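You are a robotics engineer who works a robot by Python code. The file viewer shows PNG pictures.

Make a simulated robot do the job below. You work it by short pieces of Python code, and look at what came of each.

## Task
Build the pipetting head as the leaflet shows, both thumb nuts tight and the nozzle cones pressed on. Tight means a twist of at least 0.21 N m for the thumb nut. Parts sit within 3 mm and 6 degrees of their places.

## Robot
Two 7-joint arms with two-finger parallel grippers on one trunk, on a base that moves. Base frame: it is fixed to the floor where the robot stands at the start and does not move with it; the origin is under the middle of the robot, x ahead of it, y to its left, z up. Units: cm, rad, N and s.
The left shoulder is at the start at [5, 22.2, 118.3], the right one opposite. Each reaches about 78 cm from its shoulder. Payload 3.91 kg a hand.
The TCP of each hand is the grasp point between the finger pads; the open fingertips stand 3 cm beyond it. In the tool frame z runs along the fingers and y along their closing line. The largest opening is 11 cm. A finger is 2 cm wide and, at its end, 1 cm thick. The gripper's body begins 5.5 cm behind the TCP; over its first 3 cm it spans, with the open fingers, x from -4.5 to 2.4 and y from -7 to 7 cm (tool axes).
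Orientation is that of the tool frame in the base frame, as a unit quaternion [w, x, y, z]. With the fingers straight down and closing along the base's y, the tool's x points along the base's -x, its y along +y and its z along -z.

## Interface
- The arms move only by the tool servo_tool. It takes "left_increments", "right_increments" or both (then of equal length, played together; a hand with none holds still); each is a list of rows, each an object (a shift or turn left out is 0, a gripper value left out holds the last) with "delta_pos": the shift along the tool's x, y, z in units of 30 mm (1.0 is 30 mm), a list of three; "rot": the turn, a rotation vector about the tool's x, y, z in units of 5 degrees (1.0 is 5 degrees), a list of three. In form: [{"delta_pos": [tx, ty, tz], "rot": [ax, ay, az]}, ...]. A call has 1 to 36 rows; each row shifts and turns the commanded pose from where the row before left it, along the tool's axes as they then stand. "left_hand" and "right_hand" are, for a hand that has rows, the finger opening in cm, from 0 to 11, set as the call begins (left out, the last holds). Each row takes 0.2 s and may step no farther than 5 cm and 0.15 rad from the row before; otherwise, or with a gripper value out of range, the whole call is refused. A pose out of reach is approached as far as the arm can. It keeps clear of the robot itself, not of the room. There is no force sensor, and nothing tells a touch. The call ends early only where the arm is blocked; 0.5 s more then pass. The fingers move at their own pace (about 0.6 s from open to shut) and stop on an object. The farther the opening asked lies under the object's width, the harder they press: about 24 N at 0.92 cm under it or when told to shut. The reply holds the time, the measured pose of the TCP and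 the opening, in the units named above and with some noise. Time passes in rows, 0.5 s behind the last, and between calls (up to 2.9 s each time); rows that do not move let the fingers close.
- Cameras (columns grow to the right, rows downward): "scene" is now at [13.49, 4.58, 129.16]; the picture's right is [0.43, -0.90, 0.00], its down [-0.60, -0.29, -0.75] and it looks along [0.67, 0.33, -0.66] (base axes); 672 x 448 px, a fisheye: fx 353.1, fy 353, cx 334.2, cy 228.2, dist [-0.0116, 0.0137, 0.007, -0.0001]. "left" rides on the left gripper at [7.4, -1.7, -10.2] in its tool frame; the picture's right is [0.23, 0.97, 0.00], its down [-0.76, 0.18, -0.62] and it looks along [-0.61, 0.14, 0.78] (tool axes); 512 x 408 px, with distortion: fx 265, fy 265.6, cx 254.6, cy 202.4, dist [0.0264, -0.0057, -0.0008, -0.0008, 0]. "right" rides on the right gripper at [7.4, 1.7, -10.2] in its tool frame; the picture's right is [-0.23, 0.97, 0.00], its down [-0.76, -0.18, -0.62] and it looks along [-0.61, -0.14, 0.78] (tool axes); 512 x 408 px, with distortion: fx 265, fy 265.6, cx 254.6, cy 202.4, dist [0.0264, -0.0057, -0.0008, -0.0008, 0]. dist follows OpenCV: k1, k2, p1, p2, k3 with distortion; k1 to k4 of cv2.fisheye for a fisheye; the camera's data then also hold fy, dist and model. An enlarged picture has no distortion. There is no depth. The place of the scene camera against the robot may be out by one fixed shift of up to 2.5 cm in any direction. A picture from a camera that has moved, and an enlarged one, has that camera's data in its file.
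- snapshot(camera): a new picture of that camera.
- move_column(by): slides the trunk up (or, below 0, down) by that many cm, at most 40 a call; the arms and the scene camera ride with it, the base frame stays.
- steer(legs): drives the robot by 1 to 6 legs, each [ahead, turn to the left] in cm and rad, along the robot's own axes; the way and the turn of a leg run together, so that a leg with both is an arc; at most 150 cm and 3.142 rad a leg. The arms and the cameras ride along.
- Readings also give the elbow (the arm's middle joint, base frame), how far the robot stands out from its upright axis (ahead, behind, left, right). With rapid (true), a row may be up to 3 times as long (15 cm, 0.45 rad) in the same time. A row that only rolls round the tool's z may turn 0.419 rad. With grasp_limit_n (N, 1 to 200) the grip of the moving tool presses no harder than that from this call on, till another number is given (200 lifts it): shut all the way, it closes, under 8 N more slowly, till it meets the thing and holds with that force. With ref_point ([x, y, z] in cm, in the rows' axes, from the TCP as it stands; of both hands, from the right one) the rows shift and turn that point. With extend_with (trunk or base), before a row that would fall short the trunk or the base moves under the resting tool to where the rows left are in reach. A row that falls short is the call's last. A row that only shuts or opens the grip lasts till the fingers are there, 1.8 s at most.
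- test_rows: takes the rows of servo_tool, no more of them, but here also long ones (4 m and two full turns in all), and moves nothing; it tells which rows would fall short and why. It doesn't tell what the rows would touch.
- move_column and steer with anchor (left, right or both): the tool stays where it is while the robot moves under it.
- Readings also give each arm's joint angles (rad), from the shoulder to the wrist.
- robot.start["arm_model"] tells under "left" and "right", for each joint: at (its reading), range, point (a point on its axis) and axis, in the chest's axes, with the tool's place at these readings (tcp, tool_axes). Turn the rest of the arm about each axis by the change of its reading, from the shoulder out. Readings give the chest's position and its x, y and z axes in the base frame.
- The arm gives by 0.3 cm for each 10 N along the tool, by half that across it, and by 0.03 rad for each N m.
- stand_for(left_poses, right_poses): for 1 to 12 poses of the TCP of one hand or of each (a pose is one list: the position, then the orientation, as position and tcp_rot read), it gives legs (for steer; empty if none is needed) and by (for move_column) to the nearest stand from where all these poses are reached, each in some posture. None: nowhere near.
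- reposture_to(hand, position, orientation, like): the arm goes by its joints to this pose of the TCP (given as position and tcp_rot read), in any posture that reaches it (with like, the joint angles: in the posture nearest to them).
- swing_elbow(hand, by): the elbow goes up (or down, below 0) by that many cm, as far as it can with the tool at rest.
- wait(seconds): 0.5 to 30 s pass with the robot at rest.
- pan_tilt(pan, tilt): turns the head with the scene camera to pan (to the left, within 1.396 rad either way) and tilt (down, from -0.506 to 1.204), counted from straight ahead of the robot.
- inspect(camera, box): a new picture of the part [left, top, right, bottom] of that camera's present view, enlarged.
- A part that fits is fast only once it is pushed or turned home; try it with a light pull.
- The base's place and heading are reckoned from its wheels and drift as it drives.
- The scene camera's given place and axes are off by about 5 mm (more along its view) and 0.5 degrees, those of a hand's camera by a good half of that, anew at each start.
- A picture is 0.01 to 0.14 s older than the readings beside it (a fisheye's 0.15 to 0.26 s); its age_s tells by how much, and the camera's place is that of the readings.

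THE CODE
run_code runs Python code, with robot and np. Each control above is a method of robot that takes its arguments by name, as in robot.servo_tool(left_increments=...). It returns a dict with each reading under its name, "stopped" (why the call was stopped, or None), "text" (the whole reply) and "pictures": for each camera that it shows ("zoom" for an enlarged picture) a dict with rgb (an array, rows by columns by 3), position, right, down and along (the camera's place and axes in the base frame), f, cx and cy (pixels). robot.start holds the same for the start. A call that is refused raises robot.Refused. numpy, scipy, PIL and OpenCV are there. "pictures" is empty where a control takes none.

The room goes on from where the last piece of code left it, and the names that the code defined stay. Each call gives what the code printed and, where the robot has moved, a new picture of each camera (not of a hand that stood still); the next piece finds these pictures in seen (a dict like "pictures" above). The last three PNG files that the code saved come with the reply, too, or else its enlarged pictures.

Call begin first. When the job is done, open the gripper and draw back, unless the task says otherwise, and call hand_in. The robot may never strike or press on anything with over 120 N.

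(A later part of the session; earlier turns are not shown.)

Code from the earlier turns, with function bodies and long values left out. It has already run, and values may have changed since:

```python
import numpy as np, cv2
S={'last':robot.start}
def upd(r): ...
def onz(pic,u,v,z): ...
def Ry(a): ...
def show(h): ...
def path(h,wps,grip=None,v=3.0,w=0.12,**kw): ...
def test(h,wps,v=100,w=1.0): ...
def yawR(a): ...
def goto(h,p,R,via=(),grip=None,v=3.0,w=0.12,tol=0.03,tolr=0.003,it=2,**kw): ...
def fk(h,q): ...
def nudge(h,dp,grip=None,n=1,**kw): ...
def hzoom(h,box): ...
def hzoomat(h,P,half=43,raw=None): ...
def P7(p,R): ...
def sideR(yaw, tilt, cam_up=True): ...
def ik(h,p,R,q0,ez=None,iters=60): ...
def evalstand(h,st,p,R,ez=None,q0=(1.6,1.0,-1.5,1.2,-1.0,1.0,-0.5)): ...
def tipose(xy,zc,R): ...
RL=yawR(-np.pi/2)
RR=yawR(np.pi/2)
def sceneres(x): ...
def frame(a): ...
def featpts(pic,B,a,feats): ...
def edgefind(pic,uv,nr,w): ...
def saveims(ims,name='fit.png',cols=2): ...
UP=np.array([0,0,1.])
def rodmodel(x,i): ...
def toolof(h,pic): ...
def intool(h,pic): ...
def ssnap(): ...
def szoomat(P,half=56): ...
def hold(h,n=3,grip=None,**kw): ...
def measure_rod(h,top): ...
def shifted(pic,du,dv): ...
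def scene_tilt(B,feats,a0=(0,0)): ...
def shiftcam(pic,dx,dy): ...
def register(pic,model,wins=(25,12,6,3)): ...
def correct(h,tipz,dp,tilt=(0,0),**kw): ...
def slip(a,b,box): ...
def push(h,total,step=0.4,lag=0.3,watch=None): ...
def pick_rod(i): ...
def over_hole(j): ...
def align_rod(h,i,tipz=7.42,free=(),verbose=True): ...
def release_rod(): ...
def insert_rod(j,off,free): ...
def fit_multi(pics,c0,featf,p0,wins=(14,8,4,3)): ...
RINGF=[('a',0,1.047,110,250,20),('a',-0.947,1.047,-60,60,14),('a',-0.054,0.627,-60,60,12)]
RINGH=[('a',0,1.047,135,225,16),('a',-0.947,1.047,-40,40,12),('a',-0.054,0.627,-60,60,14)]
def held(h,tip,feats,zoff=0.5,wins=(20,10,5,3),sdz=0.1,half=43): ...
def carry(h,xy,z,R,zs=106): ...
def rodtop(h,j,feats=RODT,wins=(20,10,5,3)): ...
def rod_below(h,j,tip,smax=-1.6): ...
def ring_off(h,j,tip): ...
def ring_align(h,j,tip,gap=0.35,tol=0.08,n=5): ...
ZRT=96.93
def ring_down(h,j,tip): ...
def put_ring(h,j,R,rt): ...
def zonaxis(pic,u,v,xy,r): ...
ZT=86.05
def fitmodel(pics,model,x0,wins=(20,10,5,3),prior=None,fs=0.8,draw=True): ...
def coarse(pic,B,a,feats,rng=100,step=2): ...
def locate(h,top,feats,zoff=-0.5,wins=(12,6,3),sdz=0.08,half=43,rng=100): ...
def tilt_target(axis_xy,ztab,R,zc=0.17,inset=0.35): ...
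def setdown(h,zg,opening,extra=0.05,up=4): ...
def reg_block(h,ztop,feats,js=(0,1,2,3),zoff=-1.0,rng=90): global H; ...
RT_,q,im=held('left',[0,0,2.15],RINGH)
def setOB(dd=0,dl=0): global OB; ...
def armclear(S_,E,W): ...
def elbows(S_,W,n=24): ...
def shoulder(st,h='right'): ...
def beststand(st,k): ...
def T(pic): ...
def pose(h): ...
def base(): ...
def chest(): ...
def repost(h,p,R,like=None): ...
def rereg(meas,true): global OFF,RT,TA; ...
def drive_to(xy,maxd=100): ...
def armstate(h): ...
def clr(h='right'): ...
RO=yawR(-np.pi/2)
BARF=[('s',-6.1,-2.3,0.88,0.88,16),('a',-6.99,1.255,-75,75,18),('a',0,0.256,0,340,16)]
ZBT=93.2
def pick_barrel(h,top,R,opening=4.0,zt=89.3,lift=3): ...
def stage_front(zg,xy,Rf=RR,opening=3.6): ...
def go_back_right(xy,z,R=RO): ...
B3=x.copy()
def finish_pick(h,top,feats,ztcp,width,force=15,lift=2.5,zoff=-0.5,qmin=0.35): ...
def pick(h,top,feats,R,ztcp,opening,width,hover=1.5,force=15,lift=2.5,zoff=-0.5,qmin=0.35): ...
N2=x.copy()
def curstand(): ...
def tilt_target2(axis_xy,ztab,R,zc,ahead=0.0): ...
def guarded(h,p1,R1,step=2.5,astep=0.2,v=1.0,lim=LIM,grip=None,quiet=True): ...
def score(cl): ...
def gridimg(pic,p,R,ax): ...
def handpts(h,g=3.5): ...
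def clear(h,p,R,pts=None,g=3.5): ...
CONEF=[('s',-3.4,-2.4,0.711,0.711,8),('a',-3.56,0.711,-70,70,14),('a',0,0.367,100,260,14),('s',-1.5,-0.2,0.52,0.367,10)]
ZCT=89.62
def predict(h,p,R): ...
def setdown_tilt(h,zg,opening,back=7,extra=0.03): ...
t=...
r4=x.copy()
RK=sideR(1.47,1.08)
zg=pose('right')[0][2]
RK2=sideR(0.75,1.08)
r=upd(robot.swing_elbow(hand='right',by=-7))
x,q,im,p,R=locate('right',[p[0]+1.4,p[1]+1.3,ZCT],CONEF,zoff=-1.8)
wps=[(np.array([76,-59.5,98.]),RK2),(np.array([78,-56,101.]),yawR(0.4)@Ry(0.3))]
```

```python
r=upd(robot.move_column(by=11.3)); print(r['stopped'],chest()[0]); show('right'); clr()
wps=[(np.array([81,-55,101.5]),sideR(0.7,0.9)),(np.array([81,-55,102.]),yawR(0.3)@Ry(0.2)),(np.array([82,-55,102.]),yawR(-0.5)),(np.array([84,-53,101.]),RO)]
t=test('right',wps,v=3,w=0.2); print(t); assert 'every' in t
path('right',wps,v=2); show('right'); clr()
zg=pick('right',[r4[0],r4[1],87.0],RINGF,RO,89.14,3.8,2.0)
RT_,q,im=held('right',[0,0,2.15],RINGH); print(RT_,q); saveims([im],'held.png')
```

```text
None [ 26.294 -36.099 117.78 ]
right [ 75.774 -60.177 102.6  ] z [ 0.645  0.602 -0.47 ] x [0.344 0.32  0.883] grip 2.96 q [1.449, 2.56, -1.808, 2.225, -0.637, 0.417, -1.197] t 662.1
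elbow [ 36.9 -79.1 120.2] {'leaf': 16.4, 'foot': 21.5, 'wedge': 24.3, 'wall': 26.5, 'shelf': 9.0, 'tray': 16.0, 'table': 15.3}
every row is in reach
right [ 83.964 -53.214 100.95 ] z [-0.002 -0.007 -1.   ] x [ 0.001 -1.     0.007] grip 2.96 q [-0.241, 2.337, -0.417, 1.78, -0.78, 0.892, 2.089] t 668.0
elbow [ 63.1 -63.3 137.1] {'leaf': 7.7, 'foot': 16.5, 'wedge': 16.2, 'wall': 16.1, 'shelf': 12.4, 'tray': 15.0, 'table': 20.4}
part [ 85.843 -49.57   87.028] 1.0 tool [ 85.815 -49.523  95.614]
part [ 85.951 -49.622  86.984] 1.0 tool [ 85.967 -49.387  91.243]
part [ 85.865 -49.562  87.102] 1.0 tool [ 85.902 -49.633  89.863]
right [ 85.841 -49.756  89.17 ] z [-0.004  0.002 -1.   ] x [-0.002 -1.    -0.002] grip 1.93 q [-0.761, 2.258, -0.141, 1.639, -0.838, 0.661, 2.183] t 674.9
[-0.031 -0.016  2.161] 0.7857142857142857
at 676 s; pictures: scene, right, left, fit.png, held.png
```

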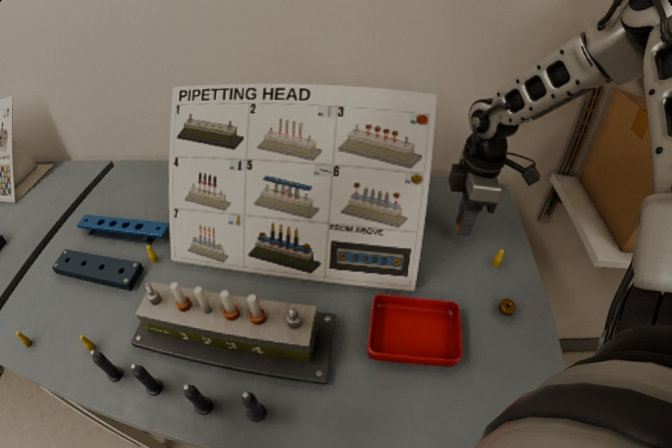

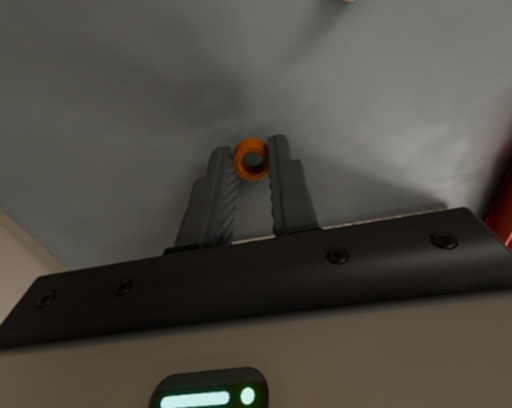

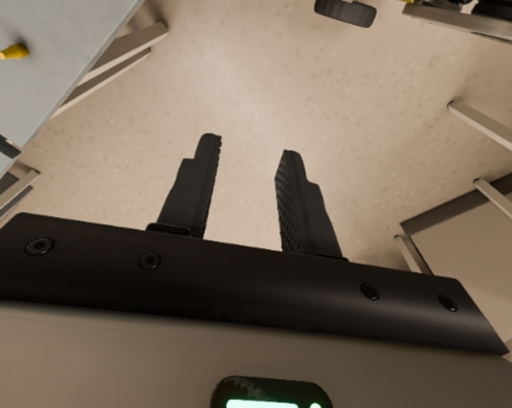

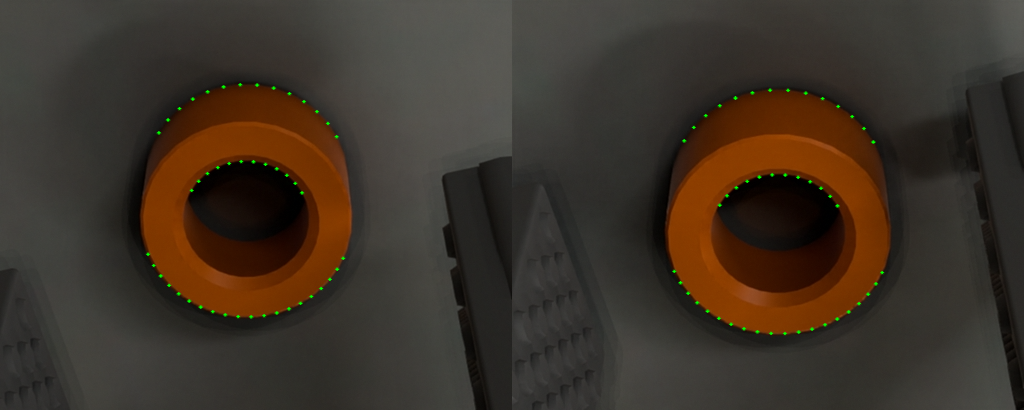

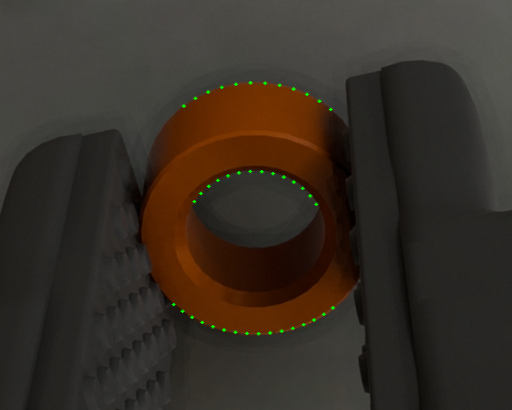

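```python
wps=[(np.array([84,-53,100.]),RO),(np.array([76,-52,106.]),yawR(-0.3)),(np.array([70,-42,107.]),yawR(0.6))]
t=test('right',wps,v=3,w=0.2); print(t); assert 'every' in t
path('right',wps,v=2); show('right'); clr()
r=upd(robot.swing_elbow(hand='right',by=-20)); print(r['text']); show('right'); clr()
```

```text
every row is in reach
right [ 69.88  -41.928 106.91 ] z [ 0.001 -0.004 -1.   ] x [ 0.826  0.564 -0.002] grip 1.93 q [-0.009, 2.218, 0.035, 2.281, -1.042, 1.185, 0.695] t 681.2
elbow [ 60.8 -67.4 135.9] {'leaf': 9.4, 'foot': 18.2, 'wedge': 11.9, 'wall': 25.9, 'shelf': 15.7, 'tray': 15.8, 'table': 26.1}
t: 683.5
left_position: [27.51, 10.38, 113.05]
left_tcp_rot: [-0.002, 0.957, -0.29, -0.001]
left_grip_width: 3.22
left_joint angles: [1.895, 1.26, -1.297, 2.334, -1.082, 1.908, -0.398]
left_elbow: [0.9, 13.59, 121.83]
right_position: [77.06, -19.45, 106.92]
right_tcp_rot: [0.001, 0.9, 0.435, 0.001]
right_grip_width: 1.93
right_joint angles: [-0.988, 1.695, 1.29, 2.279, -1.325, 1.751, 0.923]
right_elbow: [82.09, -47.31, 120.33]
right hand out of reach, approached as far as the arm can: row 1
trunk travel left (down, up): [-42.2, 6.0]
robot x, y, heading: [33.82, -27.27, 0.981]
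stands out: [40.1, 29.3, 56.3, 57.9]
chest position: [33.85, -26.85, 117.81]
chest axes: [[0.5571, 0.8305, 0.0], [-0.8305, 0.5571, 0.0], [0.0, 0.0, 1.0]]
head pan, tilt: [-0.55, 0.752]
right [ 69.899 -41.934 106.92 ] z [ 0.002 -0.002 -1.   ] x [0.827 0.563 0.001] grip 1.93 q [-0.988, 1.695, 1.29, 2.279, -1.325, 1.751, 0.923] t 683.5
elbow [ 66.5 -70.  120.4] {'leaf': 9.5, 'foot': 18.2, 'wedge': 11.9, 'wall': 25.9, 'shelf': 9.4, 'tray': 15.8, 'table': 26.0}
at 684 s; pictures: scene, right
```

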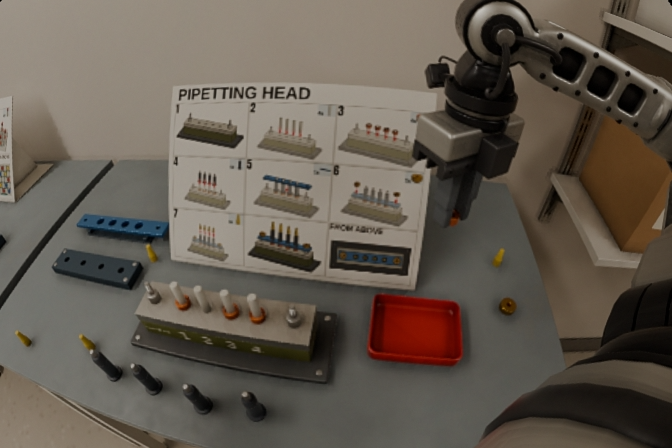

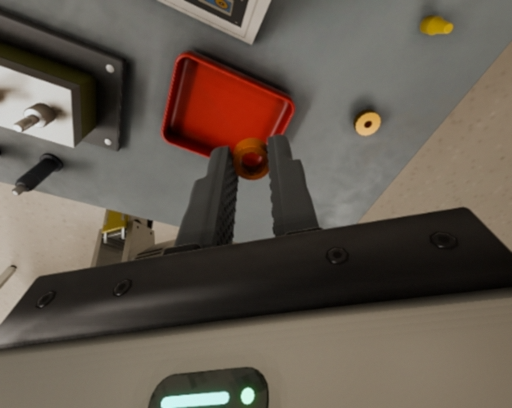

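```python
path('right',[(np.array([66,-42,112.]),yawR(1.3))]); show('right')
r=upd(robot.steer(legs=[[-16,0]])); print(base(),r['stopped'])
r=drive_to([11,-12.8])
b_,hd=base(); r=upd(robot.steer(legs=[[0,float(-hd)]])); print(base(),r['stopped'])
upd(robot.pan_tilt(pan=0,tilt=0.75)); show('right'); show('left')
p,R=pose('right'); q=S['last']['right_joint angles']
r=repost('right',p,yawR(np.pi/2),[1.9,1.35,-1.5,2.2,-1.2,1.8,-0.5]); print(r['stopped']); show('right')
```

```text
right [ 66.008 -42.08  112.02 ] z [ 0.003 -0.001 -1.   ] x [ 0.266  0.964 -0.   ] grip 1.93 q [-0.806, 1.735, 1.319, 2.342, -1.124, 1.84, 0.356] t 685.2
(array([ 13.432, -46.108]), np.float64(0.6810483248833721)) None
(array([ 11.379, -13.092]), np.float64(1.6640483248833722)) None
(array([ 10.977, -13.238]), np.float64(-0.06595167511662786)) None
right [ 36.152 -44.314 111.88 ] z [ 0.  0. -1.] x [0.85  0.527 0.   ] grip 1.93 q [-0.805, 1.737, 1.316, 2.34, -1.126, 1.838, 0.358] t 698.0
left [ 40.212  10.909 113.05 ] z [ 0.005  0.003 -1.   ] x [-0.065 -0.998 -0.004] grip 3.22 q [1.881, 1.267, -1.3, 2.342, -1.096, 1.899, -0.401] t 698.0
Traceback (most recent call last):
  File "code108", line 7, in <module>
    r=repost('right',p,yawR(np.pi/2),[1.9,1.35,-1.5,2.2,-1.2,1.8,-0.5]); print(r['stopped']); show('right')
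  File "code74", line 16, in repost
    return upd(robot.reposture_to(**a))
               ~~~~~~~~~~~~~~~~~~^^^^^
Refused: it found no way there; nothing moved
at 698 s; pictures: scene, right, left
```

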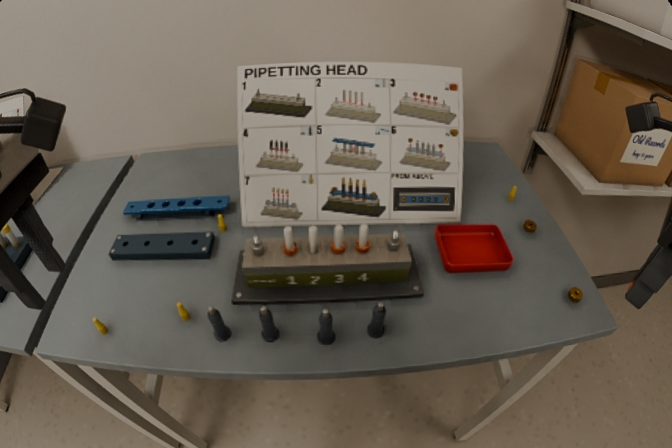

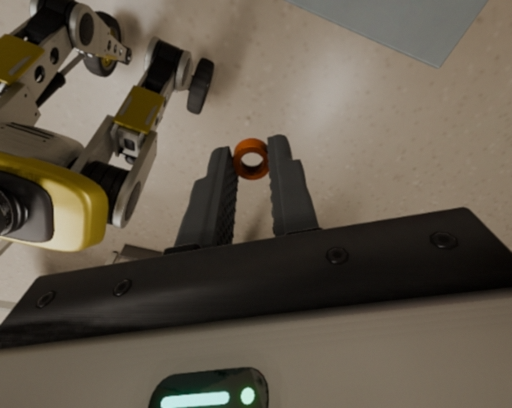

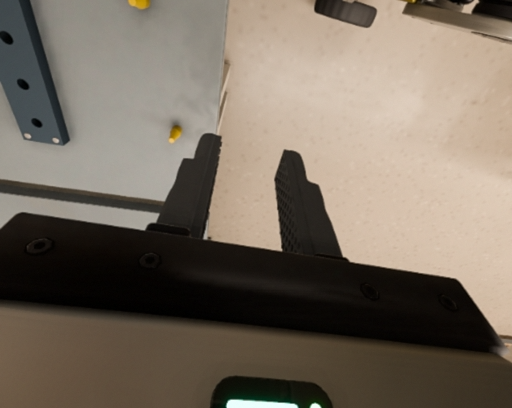

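```python
q0=np.array(S['last']['right_joint angles']); cpos,Rc=chest()
def jpath(q0,q1):
    P=np.array([fk('right',q0+(q1-q0)*s)[0] for s in np.linspace(0,1,21)]); L=P[0]+(P[-1]-P[0])*np.linspace(0,1,21)[:,None]
    return np.linalg.norm(P-L,axis=1).max(),min(P[0,2],P[-1,2])-P[:,2].min()
qf=q0.copy(); qf[0]+=np.pi; qf[1]=np.pi-qf[1]; qf[2]-=np.pi; print(qf,fk('right',qf)[0],fk('right',q0)[0],jpath(q0,qf))
cands=[]
for pp in ([27,-30,-6],[30,-24,-6],[28,-36,-8],[33,-26,-10],[25,-38,-12]):
    q1,e,_=ik('right',np.array(pp,float),RR,[1.9,1.35,-1.5,2.2,-1.2,1.8,-0.5],4)
    print(pp,q1.round(2),round(e,2),jpath(q0,q1)); cands.append((pp,q1))
for pp,q1 in [(None,qf)]+cands:
    t,Rt,_,_=fk('right',q1)
    try:
        r=repost('right',cpos+Rc@t,Rc@Rt,q1); print('done',pp,r['stopped']); break
    except robot.Refused as ex: print(pp,ex)
show('right')
```

```text
[ 2.337  1.405 -1.826  2.34  -1.126  1.838  0.358] [ 27.134 -29.375  -6.167] [ 27.14  -29.374  -6.155] (np.float64(2.74965436913809), np.float64(1.0640300894503207))
[27, -30, -6] [ 2.34  1.42 -1.82  2.33 -1.13  1.86 -0.61] 0.0 (np.float64(2.7383685656655166), np.float64(0.8993395384926988))
[30, -24, -6] [ 1.83  1.16 -1.33  2.27 -1.16  1.86 -0.38] 0.0 (np.float64(4.370395241880254), np.float64(1.7203099101219612))
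[28, -36, -8] [ 0.55  1.7  -0.17  2.25 -1.24  1.79 -0.9 ] 0.0 (np.float64(0.5503539303206705), np.float64(0.0))
[33, -26, -10] [ 1.9   1.21 -1.59  2.22 -1.3   1.73 -0.54] 0.0 (np.float64(4.003306392616108), np.float64(0.4543126471774528))
[25, -38, -12] [ 1.12  1.85 -0.9   2.34 -1.32  1.66 -1.02] 0.0 (np.float64(1.4982854220190926), np.float64(0.0))
None it found no way there; nothing moved
[27, -30, -6] it found no way there; nothing moved
[30, -24, -6] it found no way there; nothing moved
done [28, -36, -8] None
right [ 36.557 -51.031 110.33 ] z [ 0.004 -0.002 -1.   ] x [ 0.069  0.998 -0.002] grip 1.93 q [0.527, 1.721, -0.148, 2.243, -1.229, 1.78, -0.913] t 701.1
at 701 s; pictures: scene, right
```

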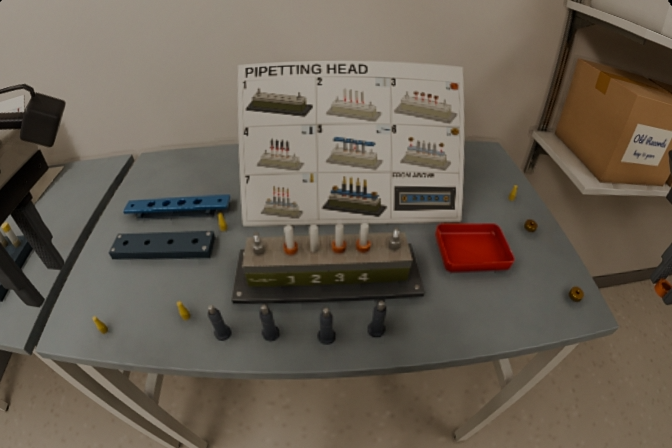

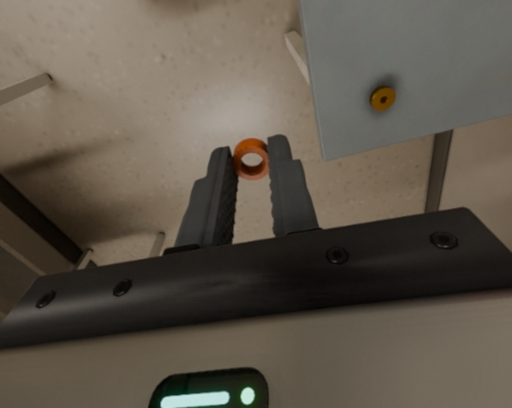

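```python
q1=cands[3][1]; t,Rt,_,_=fk('right',q1)
try:
    r=repost('right',cpos+Rc@t+[0,0,2],Rc@Rt,q1); print(r['stopped'])
except robot.Refused as ex: print(ex)
show('right')
sr=ssnap()
m=[onz(sr,575,293,87.6),onz(sr,531,225,87.6),onz(sr,184,317,ZT+0.1),onz(sr,328,338,ZT+0.3),onz(sr,242,226,ZT+0.1),onz(sr,460,223,ZT+0.1),onz(sr,102,331,ZT+0.1)]
t=[[52.17,-57.52],N2[:2],[53.37,8.29],[49.8,-13.5],[73.2,1.2],[73.2,-41.0],[50.4,22.9]]
for x,y in zip(m,t): print(x,y)
rereg(m,t); print(base())
```

```text
None
right [ 42.109 -41.346 110.29 ] z [-0.001  0.002 -1.   ] x [0.068 0.998 0.002] grip 1.93 q [1.834, 1.196, -1.45, 2.196, -1.272, 1.805, -0.529] t 704.1
[ 51.127 -58.978  87.6  ] [52.17, -57.52]
[ 69.55  -58.398  87.6  ] [ 70.    -55.693]
[53.553  7.741 86.15 ] [53.37, 8.29]
[ 49.217 -14.768  86.35 ] [49.8, -13.5]
[74.689  0.409 86.15 ] [73.2, 1.2]
[ 72.763 -42.911  86.15 ] [73.2, -41.0]
[50.194 22.493 86.15 ] [50.4, 22.9]
turn 0.0164 shift at centre [0.15  1.299] resid [[-0.26, -0.3], [0.32, -1.25], [-0.13, 0.64], [-0.53, -0.15], [1.29, 0.74], [0.08, -0.4], [-0.76, 0.72]]
(array([ 11.012, -12.746]), np.float64(-0.04958472634373812))
at 704 s; pictures: scene, right
```

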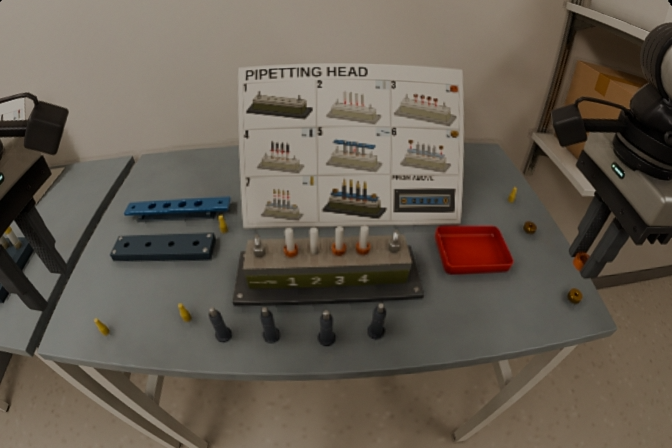

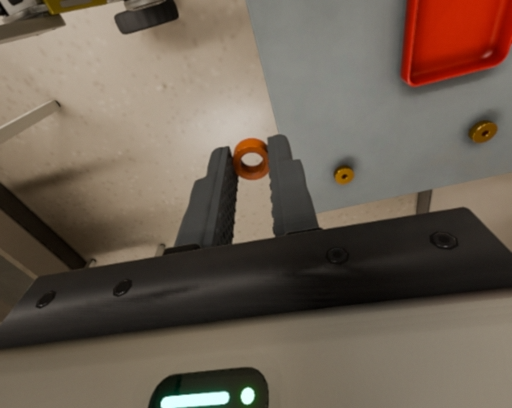

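```python
r=upd(robot.steer(legs=[[0,0.04]])); print(base())
r=upd(robot.steer(legs=[[14.6,0]])); print(base(),r['stopped']); show('left'); show('right')
goto('left',[61,-16,104.5],RL,via=[(np.array([58,0,108.]),RL),(np.array([61,-10,107.]),RL)],grip=9,it=0); show('left')
H=[np.array([61.2,-14.09+(1.5-j)*3.6,92.33]) for j in range(4)]
RODF2=[('s',-3.0,-0.6,0.6,0.6,12),('a',0,0.468,0,350,30)]
BC,BA=reg_block('left',ZRT,RODF2,rng=110)
```

```text
(array([ 11.087, -12.737]), np.float64(-0.015584726343738087))
(array([ 25.147, -12.929]), np.float64(-0.012584726343738084)) None
left [ 53.226  12.803 113.12 ] z [ 0.006  0.005 -1.   ] x [-0.01  -1.    -0.005] grip 3.22 q [1.873, 1.271, -1.302, 2.347, -1.105, 1.892, -0.401] t 706.7
right [ 58.081 -39.21  110.32 ] z [ 0.     0.003 -1.   ] x [0.011 1.    0.003] grip 1.93 q [1.833, 1.196, -1.45, 2.196, -1.272, 1.805, -0.529] t 706.7
left [ 60.89  -15.914 104.56 ] z [-0.001  0.002 -1.   ] x [ 0.003 -1.    -0.002] grip 8.98 q [1.709, 0.195, -1.543, 1.792, -1.426, 1.597, 0.044] t 709.5
0 [60.474 -8.748 96.931] 0.69
1 [ 60.421 -12.25   96.93 ] 0.63
2 [ 60.475 -16.005  96.923] 0.69
3 [ 60.445 -19.579  96.923] 0.63
centre [ 60.454 -14.145  96.927] angle -0.0009204739644282601
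at 709 s; pictures: scene, right, left, fit.png
```

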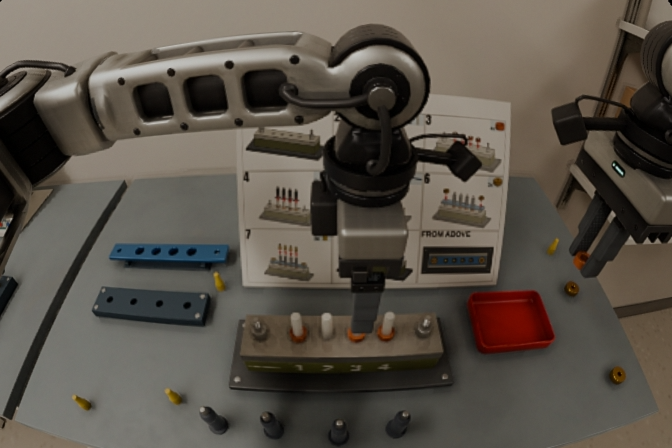

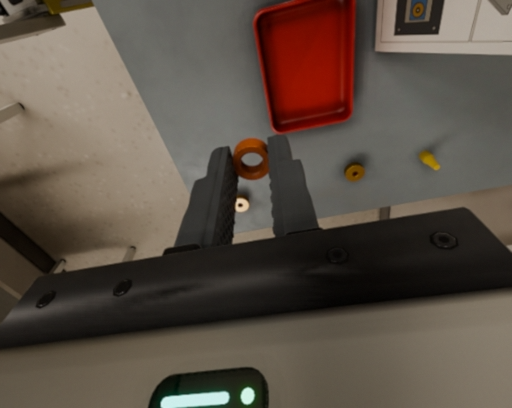

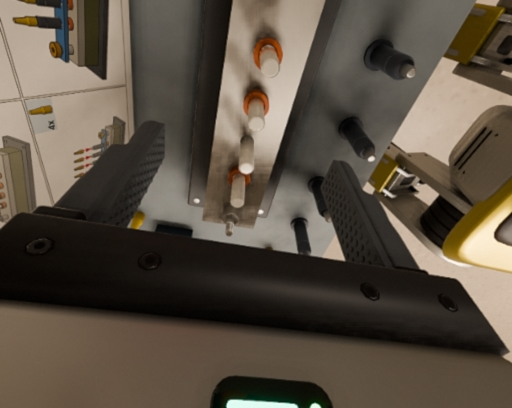

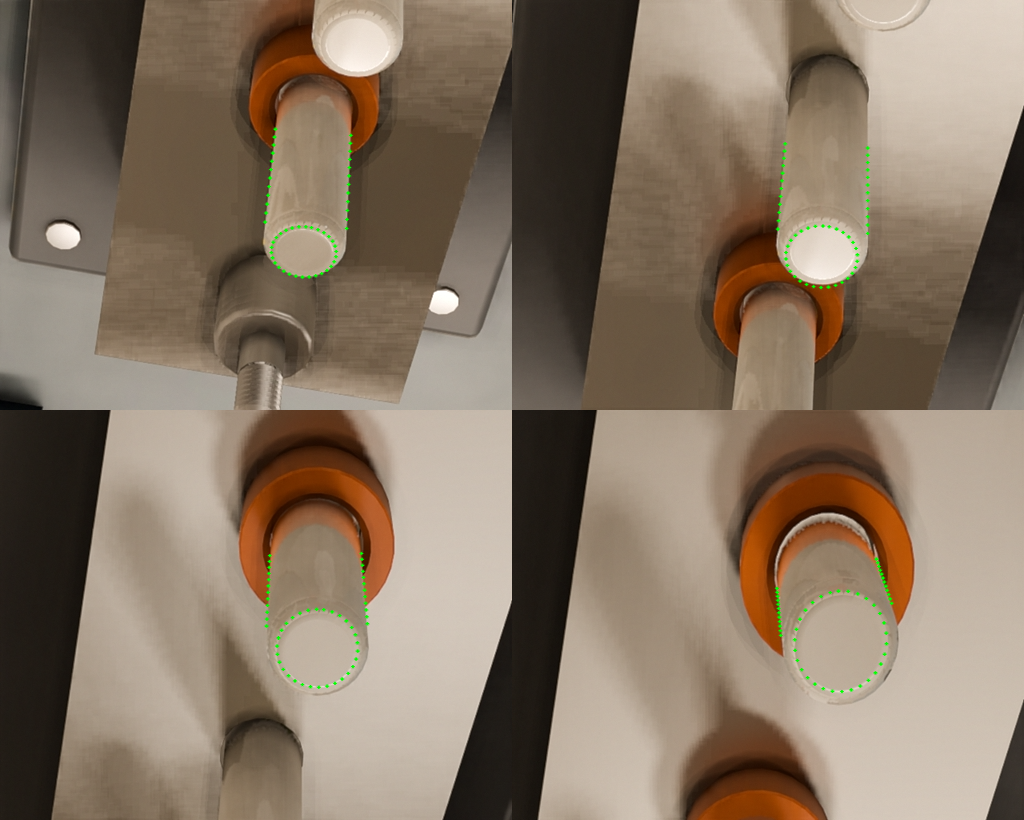

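```python
rereg([BC],[[61.206,-14.09]])
H=[np.array([61.206,-14.09+(1.5-j)*3.6,92.33]) for j in range(4)]
goto('left',[56,14,109],RL,via=[(np.array([61.5,-10,107.]),RL)],it=0)
RT_,q,im=held('right',[0,0,2.15],RINGH); print(RT_,q)
put_ring('right',1,RR,RT_)
goto('right',[56,-30,107],RR,via=[(np.array([61.2,-12.3,106]),RR)],it=0)
sz=szoomat([61.2,-14.1,94.5],66); saveims([sz['rgb']],'a.png')
```

```text
turn 0.0 shift at centre [0.752 0.055] resid [[0.0, 0.0]]
[-0.034 -0.017  2.176] 0.6904761904761905
right [ 61.254 -12.367 101.22 ] z [-0.003 -0.002 -1.   ] x [ 0.003  1.    -0.002] grip 1.93 q [1.672, 0.262, -1.62, 1.876, -1.484, 1.522, 0.031] t 716.6
off [0.057 0.025 0.982] 0.96 [ 61.182 -12.393  -0.001]
right [ 61.32  -12.251  99.09 ] z [-0.003 -0.002 -1.   ] x [ 0.003  1.    -0.002] grip 1.93 q [1.635, 0.26, -1.655, 1.878, -1.531, 1.491, 0.035] t 718.7
[-0.037 -0.017  2.175] 0.9642857142857143
right [ 61.17  -12.405  95.84 ] z [-0.003 -0.002 -1.   ] x [ 0.003  1.    -0.002] grip 1.93 q [1.581, 0.257, -1.705, 1.873, -1.599, 1.443, 0.038] t 721.0
0.3 [ 61.223 -12.472  95.65 ] lag 0.11 1.93 
0.6 [ 61.166 -12.487  95.3  ] lag 0.06 1.93
at 728 s; pictures: scene, right, left, fit.png, held.png, a.png
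```

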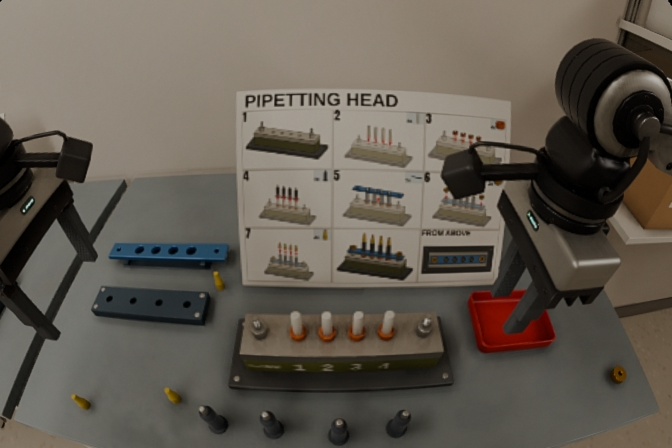

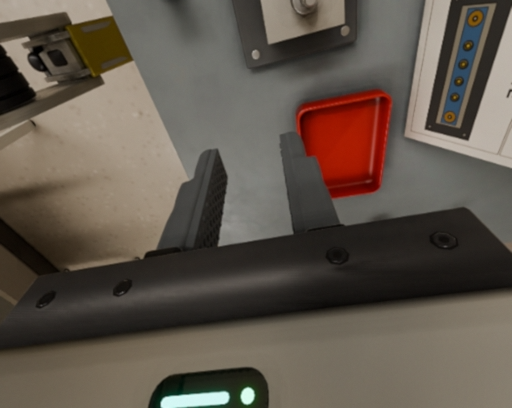

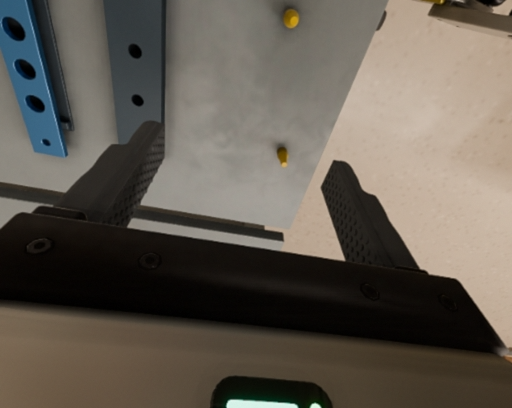

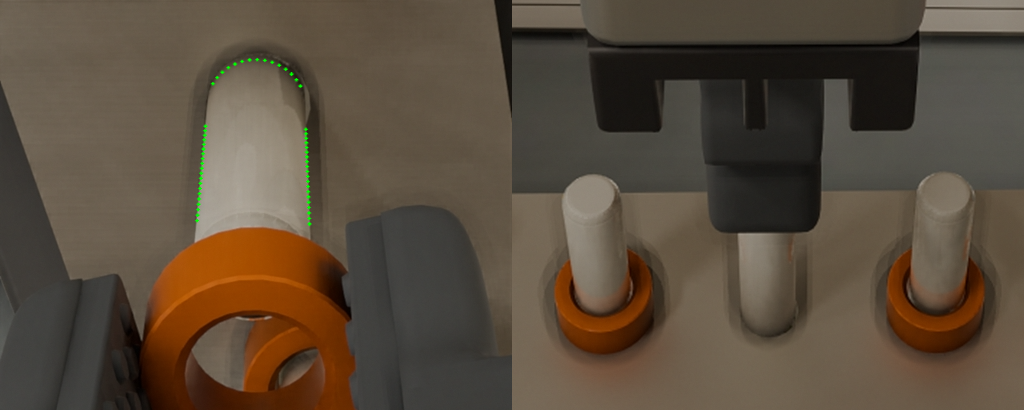

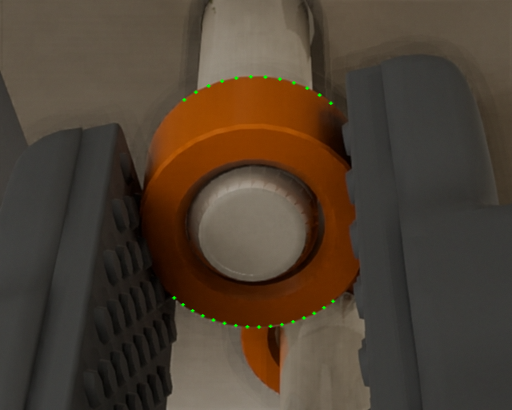

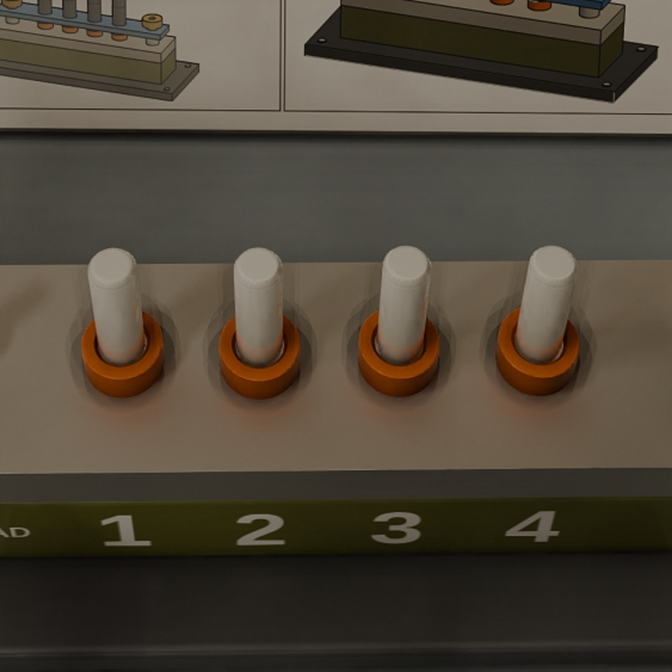

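```python
def fetch_barrel(xy,h='right',R=RR):
    p=pose(h)[0]
    goto(h,[xy[0],xy[1],101.5],R,via=[(np.array([p[0],p[1],max(p[2],105.5)]),R),(np.array([xy[0]+1,xy[1],105.]),R)],grip=4.0,v=2,it=0)
    x,q,im,p,_=locate(h,[xy[0],xy[1],ZBT],BARF,zoff=-3.5,half=55); print(x,q); saveims([im])
    assert q>0.4 and np.linalg.norm(x[:2]-np.array(xy[:2]))<1.2
    zg=pick_barrel(h,x,R)
    t,q,im=held(h,[0,0,zg-93.25],[('s',-6.1,-4.6,0.88,0.88,8),('a',-6.99,1.255,-75,75,18),('a',0,0.256,0,340,16)],zoff=2.6,half=56,sdz=0.07); print('top in tool',t,q)
    return zg,t,im
def barrel_off(h,j,tipz):
    c0=np.r_[H[j][:2],93.33]; z_=hzoomat(h,c0+[0,0,2.5]); p,R=toolof(h,z_); f0=p+R[:,2]*tipz
    FL=[('a',0.1,1.255,-80,80,24)]; RG_=[('a',-0.947,1.047,-55,55,16),('a',0,1.03,-70,70,16)]
    xf,qf,_=fitmodel([z_],lambda x,i:(np.r_[x,f0[2]],UP,FL),f0[:2],wins=(22,10,5,3))
    c1=coarse(z_,c0,UP,RG_,30)
    xr,qr,_=fitmodel([z_],lambda x,i:(np.r_[x,93.33],UP,RG_),c1[:2],wins=(6,3))
    _,_,ims=fitmodel([z_],lambda x,i:[(np.r_[xf+x,f0[2]],UP,FL),(np.r_[xr,93.33],UP,RG_)],[0,0],wins=(1,))
    s_=szoomat(c0+[0,0,3])
    SF=[('a',0.1,1.255,-85,85,24)]; SR=[('a',-0.947,1.047,-70,70,20)]
    s1_=coarse(s_,np.r_[xf,f0[2]],UP,SF,20); s2_=coarse(s_,c0,UP,SR,20)
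    sf,q1,_=fitmodel([s_],lambda x,i:(np.r_[x,f0[2]],UP,SF),s1_[:2],wins=(5,3)); sr_,q2,_=fitmodel([s_],lambda x,i:(np.r_[x,93.33],UP,SR),s2_[:2],wins=(5,3))
    _,_,im2=fitmodel([s_],lambda x,i:[(np.r_[sf+x,f0[2]],UP,SF),(np.r_[sr_,93.33],UP,SR)],[0,0],wins=(1,))
    saveims([ims[0],im2[0][130:540,80:592]])
    off=np.r_[xf-xr,f0[2]-ZRT]
    print('hand',off,round(qf,2),round(qr,2),'scene',sf-sr_,round(q1,2),round(q2,2),'flange in tool',R.T@(np.r_[xf,f0[2]]-p))
    return off,sf-sr_,min(qf,qr)
zg,t,im=fetch_barrel(B3); saveims([im],'held.png'); tipz=t[2]+7.1
carry('right',H[3],ZRT+0.9+tipz,RR,zs=107.5); show('right')
off,so,q=barrel_off('right',3,tipz)
```

```text
[ 50.458 -20.689  93.276] 0.7727272727272727
[ 50.525 -20.704  93.303] 0.71 [ 50.709 -20.426  97.68 ]
[ 50.517 -20.666  93.198] 0.53 [ 50.282 -20.605  92.193]
right [ 50.286 -20.79   92.17 ] z [ 0.004  0.001 -1.   ] x [-0.004  1.     0.001] grip 1.73 q [1.524, 0.511, -1.84, 2.396, -1.819, 1.405, 0.325] t 735.4
top in tool [-0.04  -0.01  -1.055] 0.36
right [ 61.366 -19.52  103.84 ] z [ 0.002 -0.003 -1.   ] x [ 0.006  1.    -0.003] grip 1.73 q [1.731, 0.506, -1.567, 2.023, -1.41, 1.585, -0.061] t 740.1
hand [0.193 0.153 0.773] 0.92 0.66 scene [0.13  0.114] 0.92 1.0 flange in tool [-0.014  0.012  6.045]
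at 740 s; pictures: scene, right, held.png, fit.png
```

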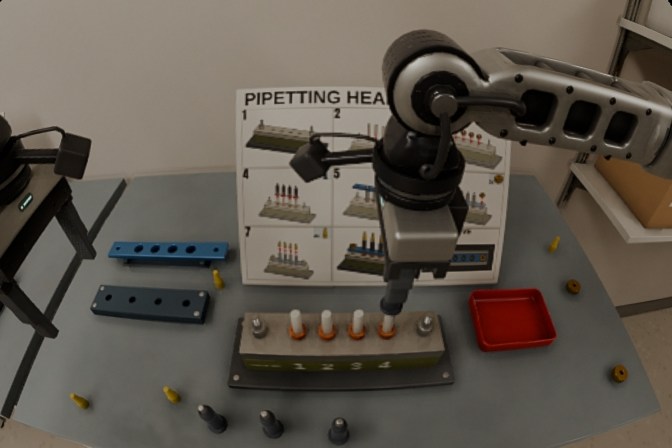

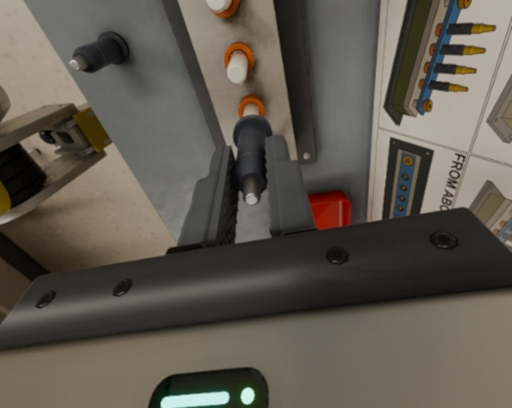

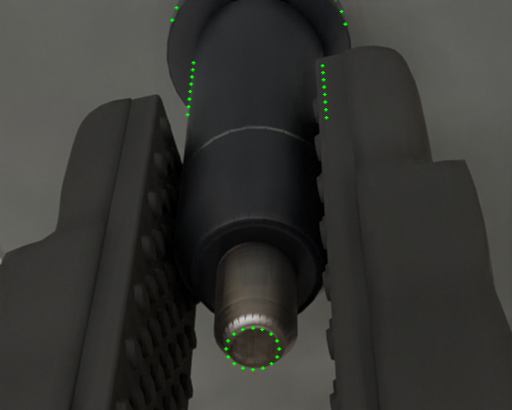

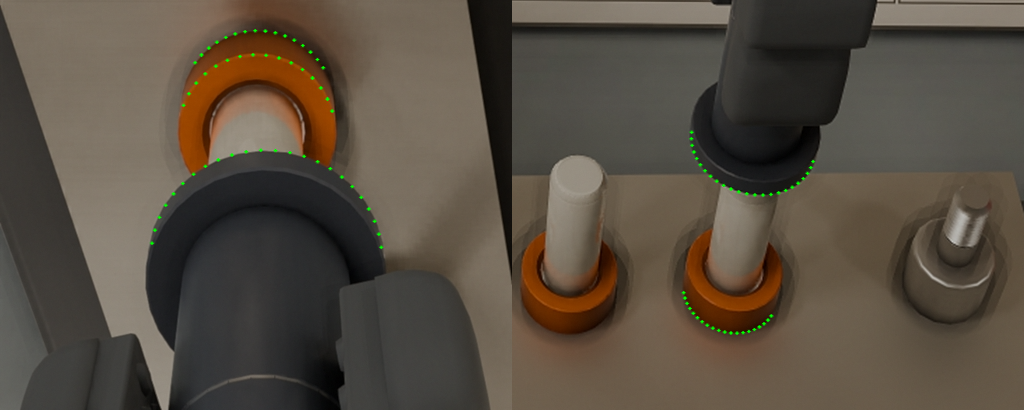

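```python
def barrel_align(h,j,tipz,off,so,gap=0.4):
    o=np.array([off[0],0.65*so[1]+0.35*off[1],off[2]])
    for k in range(6):
        if np.linalg.norm(o[:2])<0.085 and k>0: break
        nudge(h,[-0.8*o[0],-0.8*o[1],(gap-o[2]) if abs(gap-o[2])>0.15 else 0])
        off,so,q=barrel_off(h,j,tipz); assert q>0.45 and np.linalg.norm(off[:2]-so)<0.25
        o=np.array([off[0],0.65*so[1]+0.35*off[1],off[2]])
    assert np.linalg.norm(o[:2])<0.12
    return o
def barrel_down(h,tipz,o):
    z0=pose(h)[0][2]; nudge(h,[0,0,-o[2]-0.8],n=7); p=pose(h)[0]; print('entered?',p,'lag',round(p[2]-(z0-o[2]-0.8),2))
    assert p[2]-(z0-o[2]-0.8)<0.35
    nudge(h,[0,0,93.33+tipz+0.5-p[2]],n=8); show(h)
    p=push(h,1.2,step=0.3,lag=0.22); print('bottom at',p[2]-tipz)
    return p[2]-tipz
o=barrel_align('right',3,tipz,off,so)
zb=barrel_down('right',tipz,o)
saveims([szoomat(np.r_[H[3][:2],95])['rgb'][130:540,80:592]],'a.png')
```

```text
hand [0.028 0.088 0.542] 0.83 0.75 scene [0.021 0.111] 0.88 1.0 flange in tool [-0.013  0.012  6.045]
hand [0.022 0.093 0.534] 0.88 0.66 scene [-0.188  0.069] 0.92 1.0 flange in tool [-0.013  0.012  6.045]
entered? [ 61.208 -19.526 102.16 ] lag -0.02
right [ 61.106 -19.485 100.   ] z [ 0.003 -0.    -1.   ] x [ 0.006  1.    -0.   ] grip 1.73 q [1.658, 0.515, -1.625, 2.049, -1.51, 1.525, -0.049] t 744.6
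0.3 [ 61.198 -19.669  99.6  ] lag -0.1 1.73 
0.6 [ 61.22  -19.665  99.44 ] lag 0.04 1.73 
0.9 [ 61.207 -19.672  99.44 ] lag 0.34 1.73 
bottom at 93.39470918248563
at 747 s; pictures: scene, right, fit.png, a.png
```

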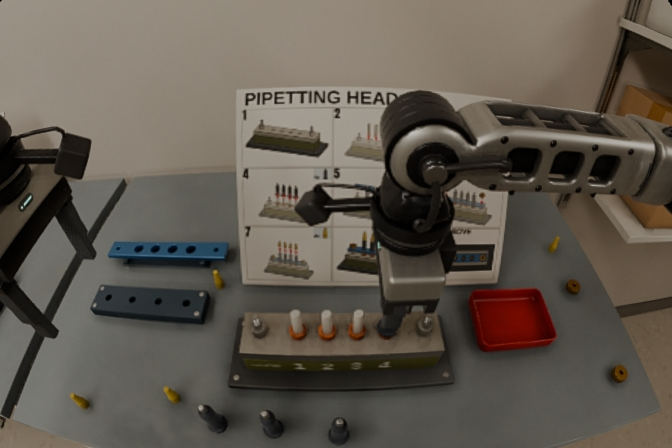

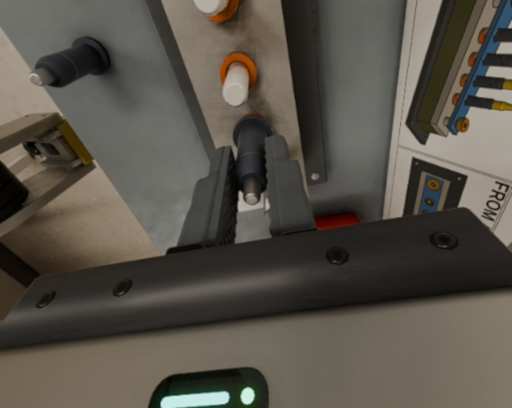

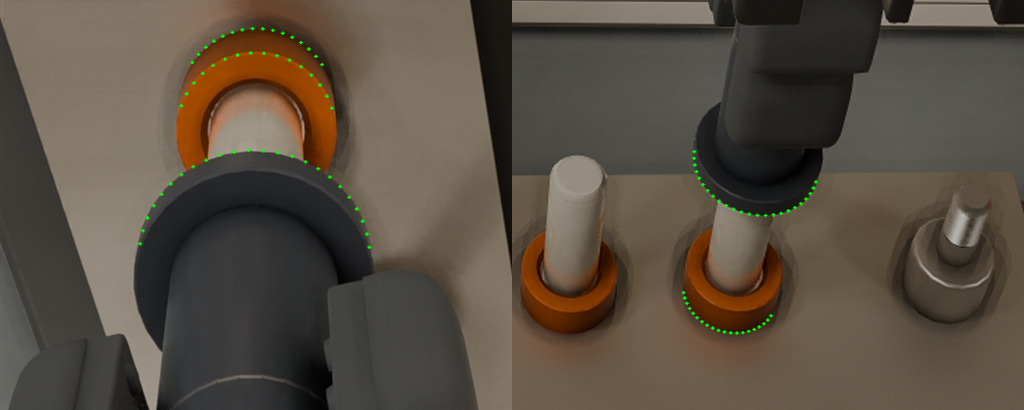

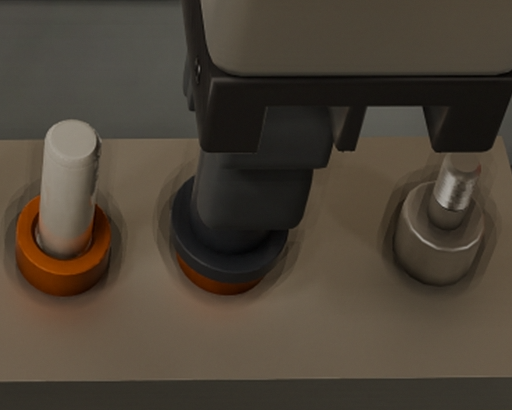

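```python
def barrel_release(h):
    nudge(h,[0,0,0.28]); hold(h,2,grip=2.3); hold(h,2,grip=3.4); nudge(h,[0,0,1.5],n=3); nudge(h,[0,0,5.5],n=4)
def do_barrel(xy,j):
    zg,t,im=fetch_barrel(xy); tipz=t[2]+7.1; print('tipz',tipz,zg-ZT)
    assert abs(tipz-(zg-ZT))<0.3
    carry('right',H[j],ZRT+0.9+tipz,RR,zs=108.5); show('right')
    off,so,q=barrel_off('right',j,tipz); assert q>0.45 and np.linalg.norm(off[:2]-so)<0.3
    o=barrel_align('right',j,tipz,off,so)
    zb=barrel_down('right',tipz,o)
    assert abs(zb-93.35)<0.25
    barrel_release('right')
barrel_release('right')
do_barrel([49.9,-13.5],2)
```

```text
[ 49.693 -13.518  93.252] 0.6515151515151515
[ 49.85  -13.441  93.306] 0.71 [ 49.829 -13.473  97.421]
[ 49.824 -13.415  93.296] 0.56 [ 49.778 -13.348  92.347]
right [ 49.73 -13.62  92.44] z [ 0.006  0.002 -1.   ] x [0.006 1.    0.002] grip 1.74 q [1.578, 0.208, -1.831, 2.238, -1.731, 1.367, 0.466] t 758.5
top in tool [-0.068 -0.034 -0.793] 0.32
tipz 6.306868707705754 6.389999999999972
right [ 61.363 -15.746 104.25 ] z [ 0.003 -0.    -1.   ] x [ 0.001  1.    -0.   ] grip 1.74 q [1.737, 0.379, -1.559, 1.944, -1.401, 1.583, -0.014] t 763.4
hand [0.148 0.151 0.914] 0.79 0.66 scene [0.104 0.097] 0.88 0.95 flange in tool [-0.025 -0.003  6.307]
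hand [0.013 0.088 0.375] 0.71 0.72 scene [0.16  0.063] 0.83 0.95 flange in tool [-0.024 -0.01   6.307]
entered? [ 61.301 -15.852 102.51 ] lag -0.07
right [ 61.204 -15.897 100.13 ] z [ 0.001 -0.002 -1.   ] x [ 0.001  1.    -0.002] grip 1.74 q [1.665, 0.384, -1.621, 1.967, -1.499, 1.524, -0.002] t 767.8
0.3 [ 61.283 -15.805  99.86 ] lag 0.03 1.74 
0.6 [ 61.181 -15.869  99.6  ] lag 0.07 1.74 
0.9 [ 61.171 -15.866  99.6  ] lag 0.37 1.74 
bottom at 93.2931312922942
at 774 s; pictures: scene, right, fit.png
```

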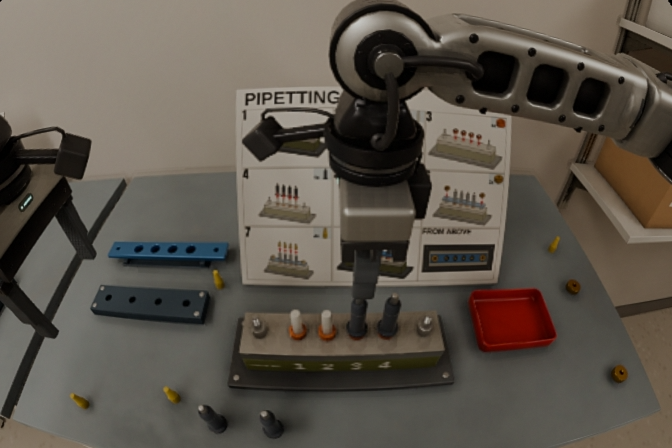

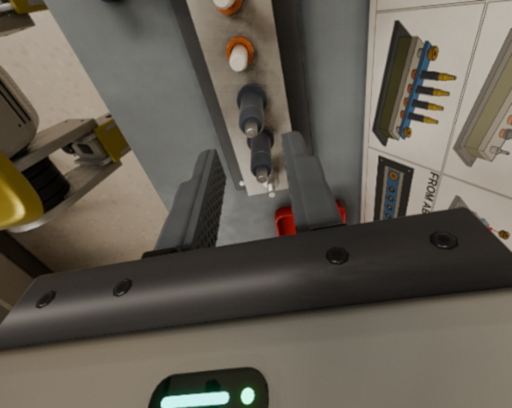

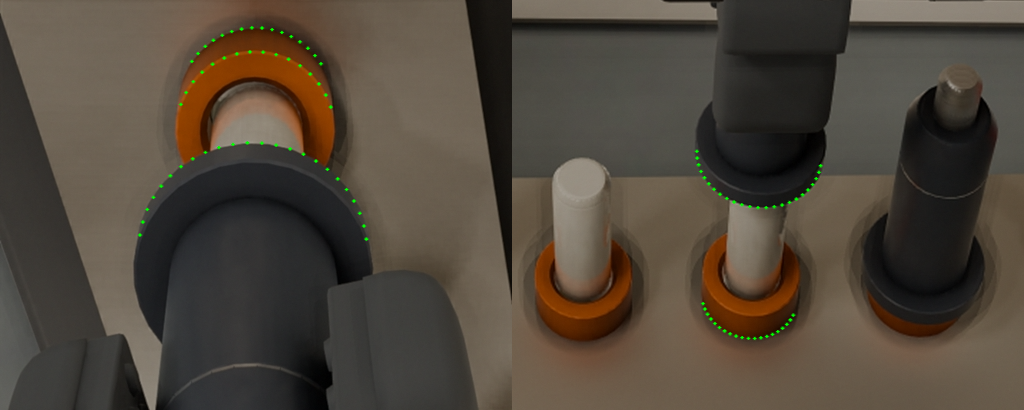

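```python
do_barrel([50.4,-5.6],1)
do_barrel([50.4,1.7],0)
goto('right',[56,-42,110],RR,via=[(np.array([61.2,-8.7,109]),RR),(np.array([58,-30,110]),RR)],it=0)
sz=szoomat([61.2,-14.1,95.5],85); saveims([sz['rgb']],'a.png')
```

```text
[50.456 -5.702 93.268] 0.7121212121212122
[50.442 -5.491 93.272] 0.7 [50.433 -5.571 97.297]
[50.459 -5.511 93.274] 0.59 [50.425 -5.705 92.428]
right [50.64  -5.507 92.51 ] z [ 0.003 -0.    -1.   ] x [-0.003  1.    -0.   ] grip 1.68 q [1.599, -0.058, -1.806, 1.96, -1.637, 1.34, 0.435] t 782.0
top in tool [-0.132 -0.002 -0.743] 0.42
tipz 6.35738013973239 6.4599999999999795
right [ 60.991 -12.091 104.31 ] z [-0.008  0.001 -1.   ] x [0.003 1.    0.001] grip 1.68 q [1.71, 0.255, -1.531, 1.855, -1.412, 1.602, 0.026] t 786.9
hand [-0.078  0.219  0.857] 0.75 0.66 scene [-0.198  0.185] 0.88 0.9 flange in tool [-0.07   0.042  6.357]
hand [0.031 0.004 0.379] 0.71 0.66 scene [-0.019  0.056] 0.88 0.9 flange in tool [-0.068  0.041  6.357]
entered? [ 61.148 -12.409 102.56 ] lag -0.06
right [ 61.194 -12.464 100.12 ] z [-0.008  0.001 -1.   ] x [0.003 1.    0.001] grip 1.68 q [1.648, 0.267, -1.607, 1.876, -1.497, 1.531, 0.028] t 791.1
0.3 [ 61.176 -12.313  99.87 ] lag 0.05 1.68 
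0.6 [ 61.197 -12.454  99.67 ] lag 0.15 1.68 
0.9 [ 61.203 -12.435  99.66 ] lag 0.44 1.68 
bottom at 93.30261986026758
[50.448  1.673 93.302] 0.7424242424242424
[50.386  1.749 93.311] 0.73 [50.317  1.626 97.518]
[50.442  1.682 93.226] 0.64 [50.394  1.633 92.38 ]
right [50.46   1.521 92.2  ] z [-0.005 -0.006 -1.   ] x [-0.     1.    -0.006] grip 1.66 q [1.573, -0.284, -1.789, 1.677, -1.587, 1.356, 0.38] t 804.9
top in tool [ 0.173  0.041 -1.028] 0.44
tipz 6.071993737165075 6.149999999999977
right [ 61.167  -8.63  103.78 ] z [-0.003  0.    -1.   ] x [-0.003  1.     0.   ] grip 1.66 q [1.691, 0.133, -1.531, 1.756, -1.44, 1.606, 0.04] t 810.1
hand [-0.059  0.17   0.765] 0.75 0.78 scene [-0.076  0.297] 0.92 0.9 flange in tool [-0.049 -0.013  6.072]
hand [0.067 0.187 0.498] 0.75 0.75 scene [-0.16   0.131] 0.96 0.9 flange in tool [0.147 0.044 6.072]
hand [-0.012 -0.15   0.375] 0.79 0.72 scene [-0.181  0.091] 0.96 0.9 flange in tool [-0.05  -0.013  6.072]
Traceback (most recent call last):
  File "code116", line 2, in <module>
    do_barrel([50.4,1.7],0)
    ~~~~~~~~~^^^^^^^^^^^^^^
  File "code115", line 8, in do_barrel
    o=barrel_align('right',j,tipz,off,so)
  File "code114", line 6, in barrel_align
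    off,so,q=barrel_off(h,j,tipz); assert q>0.45 and np.linalg.norm(off[:2]-so)<0.25
                                          ^^^^^^^^^^^^^^^^^^^^^^^^^^^^^^^^^^^^^^^^^^
AssertionError
at 811 s; pictures: scene, right, fit.png
```

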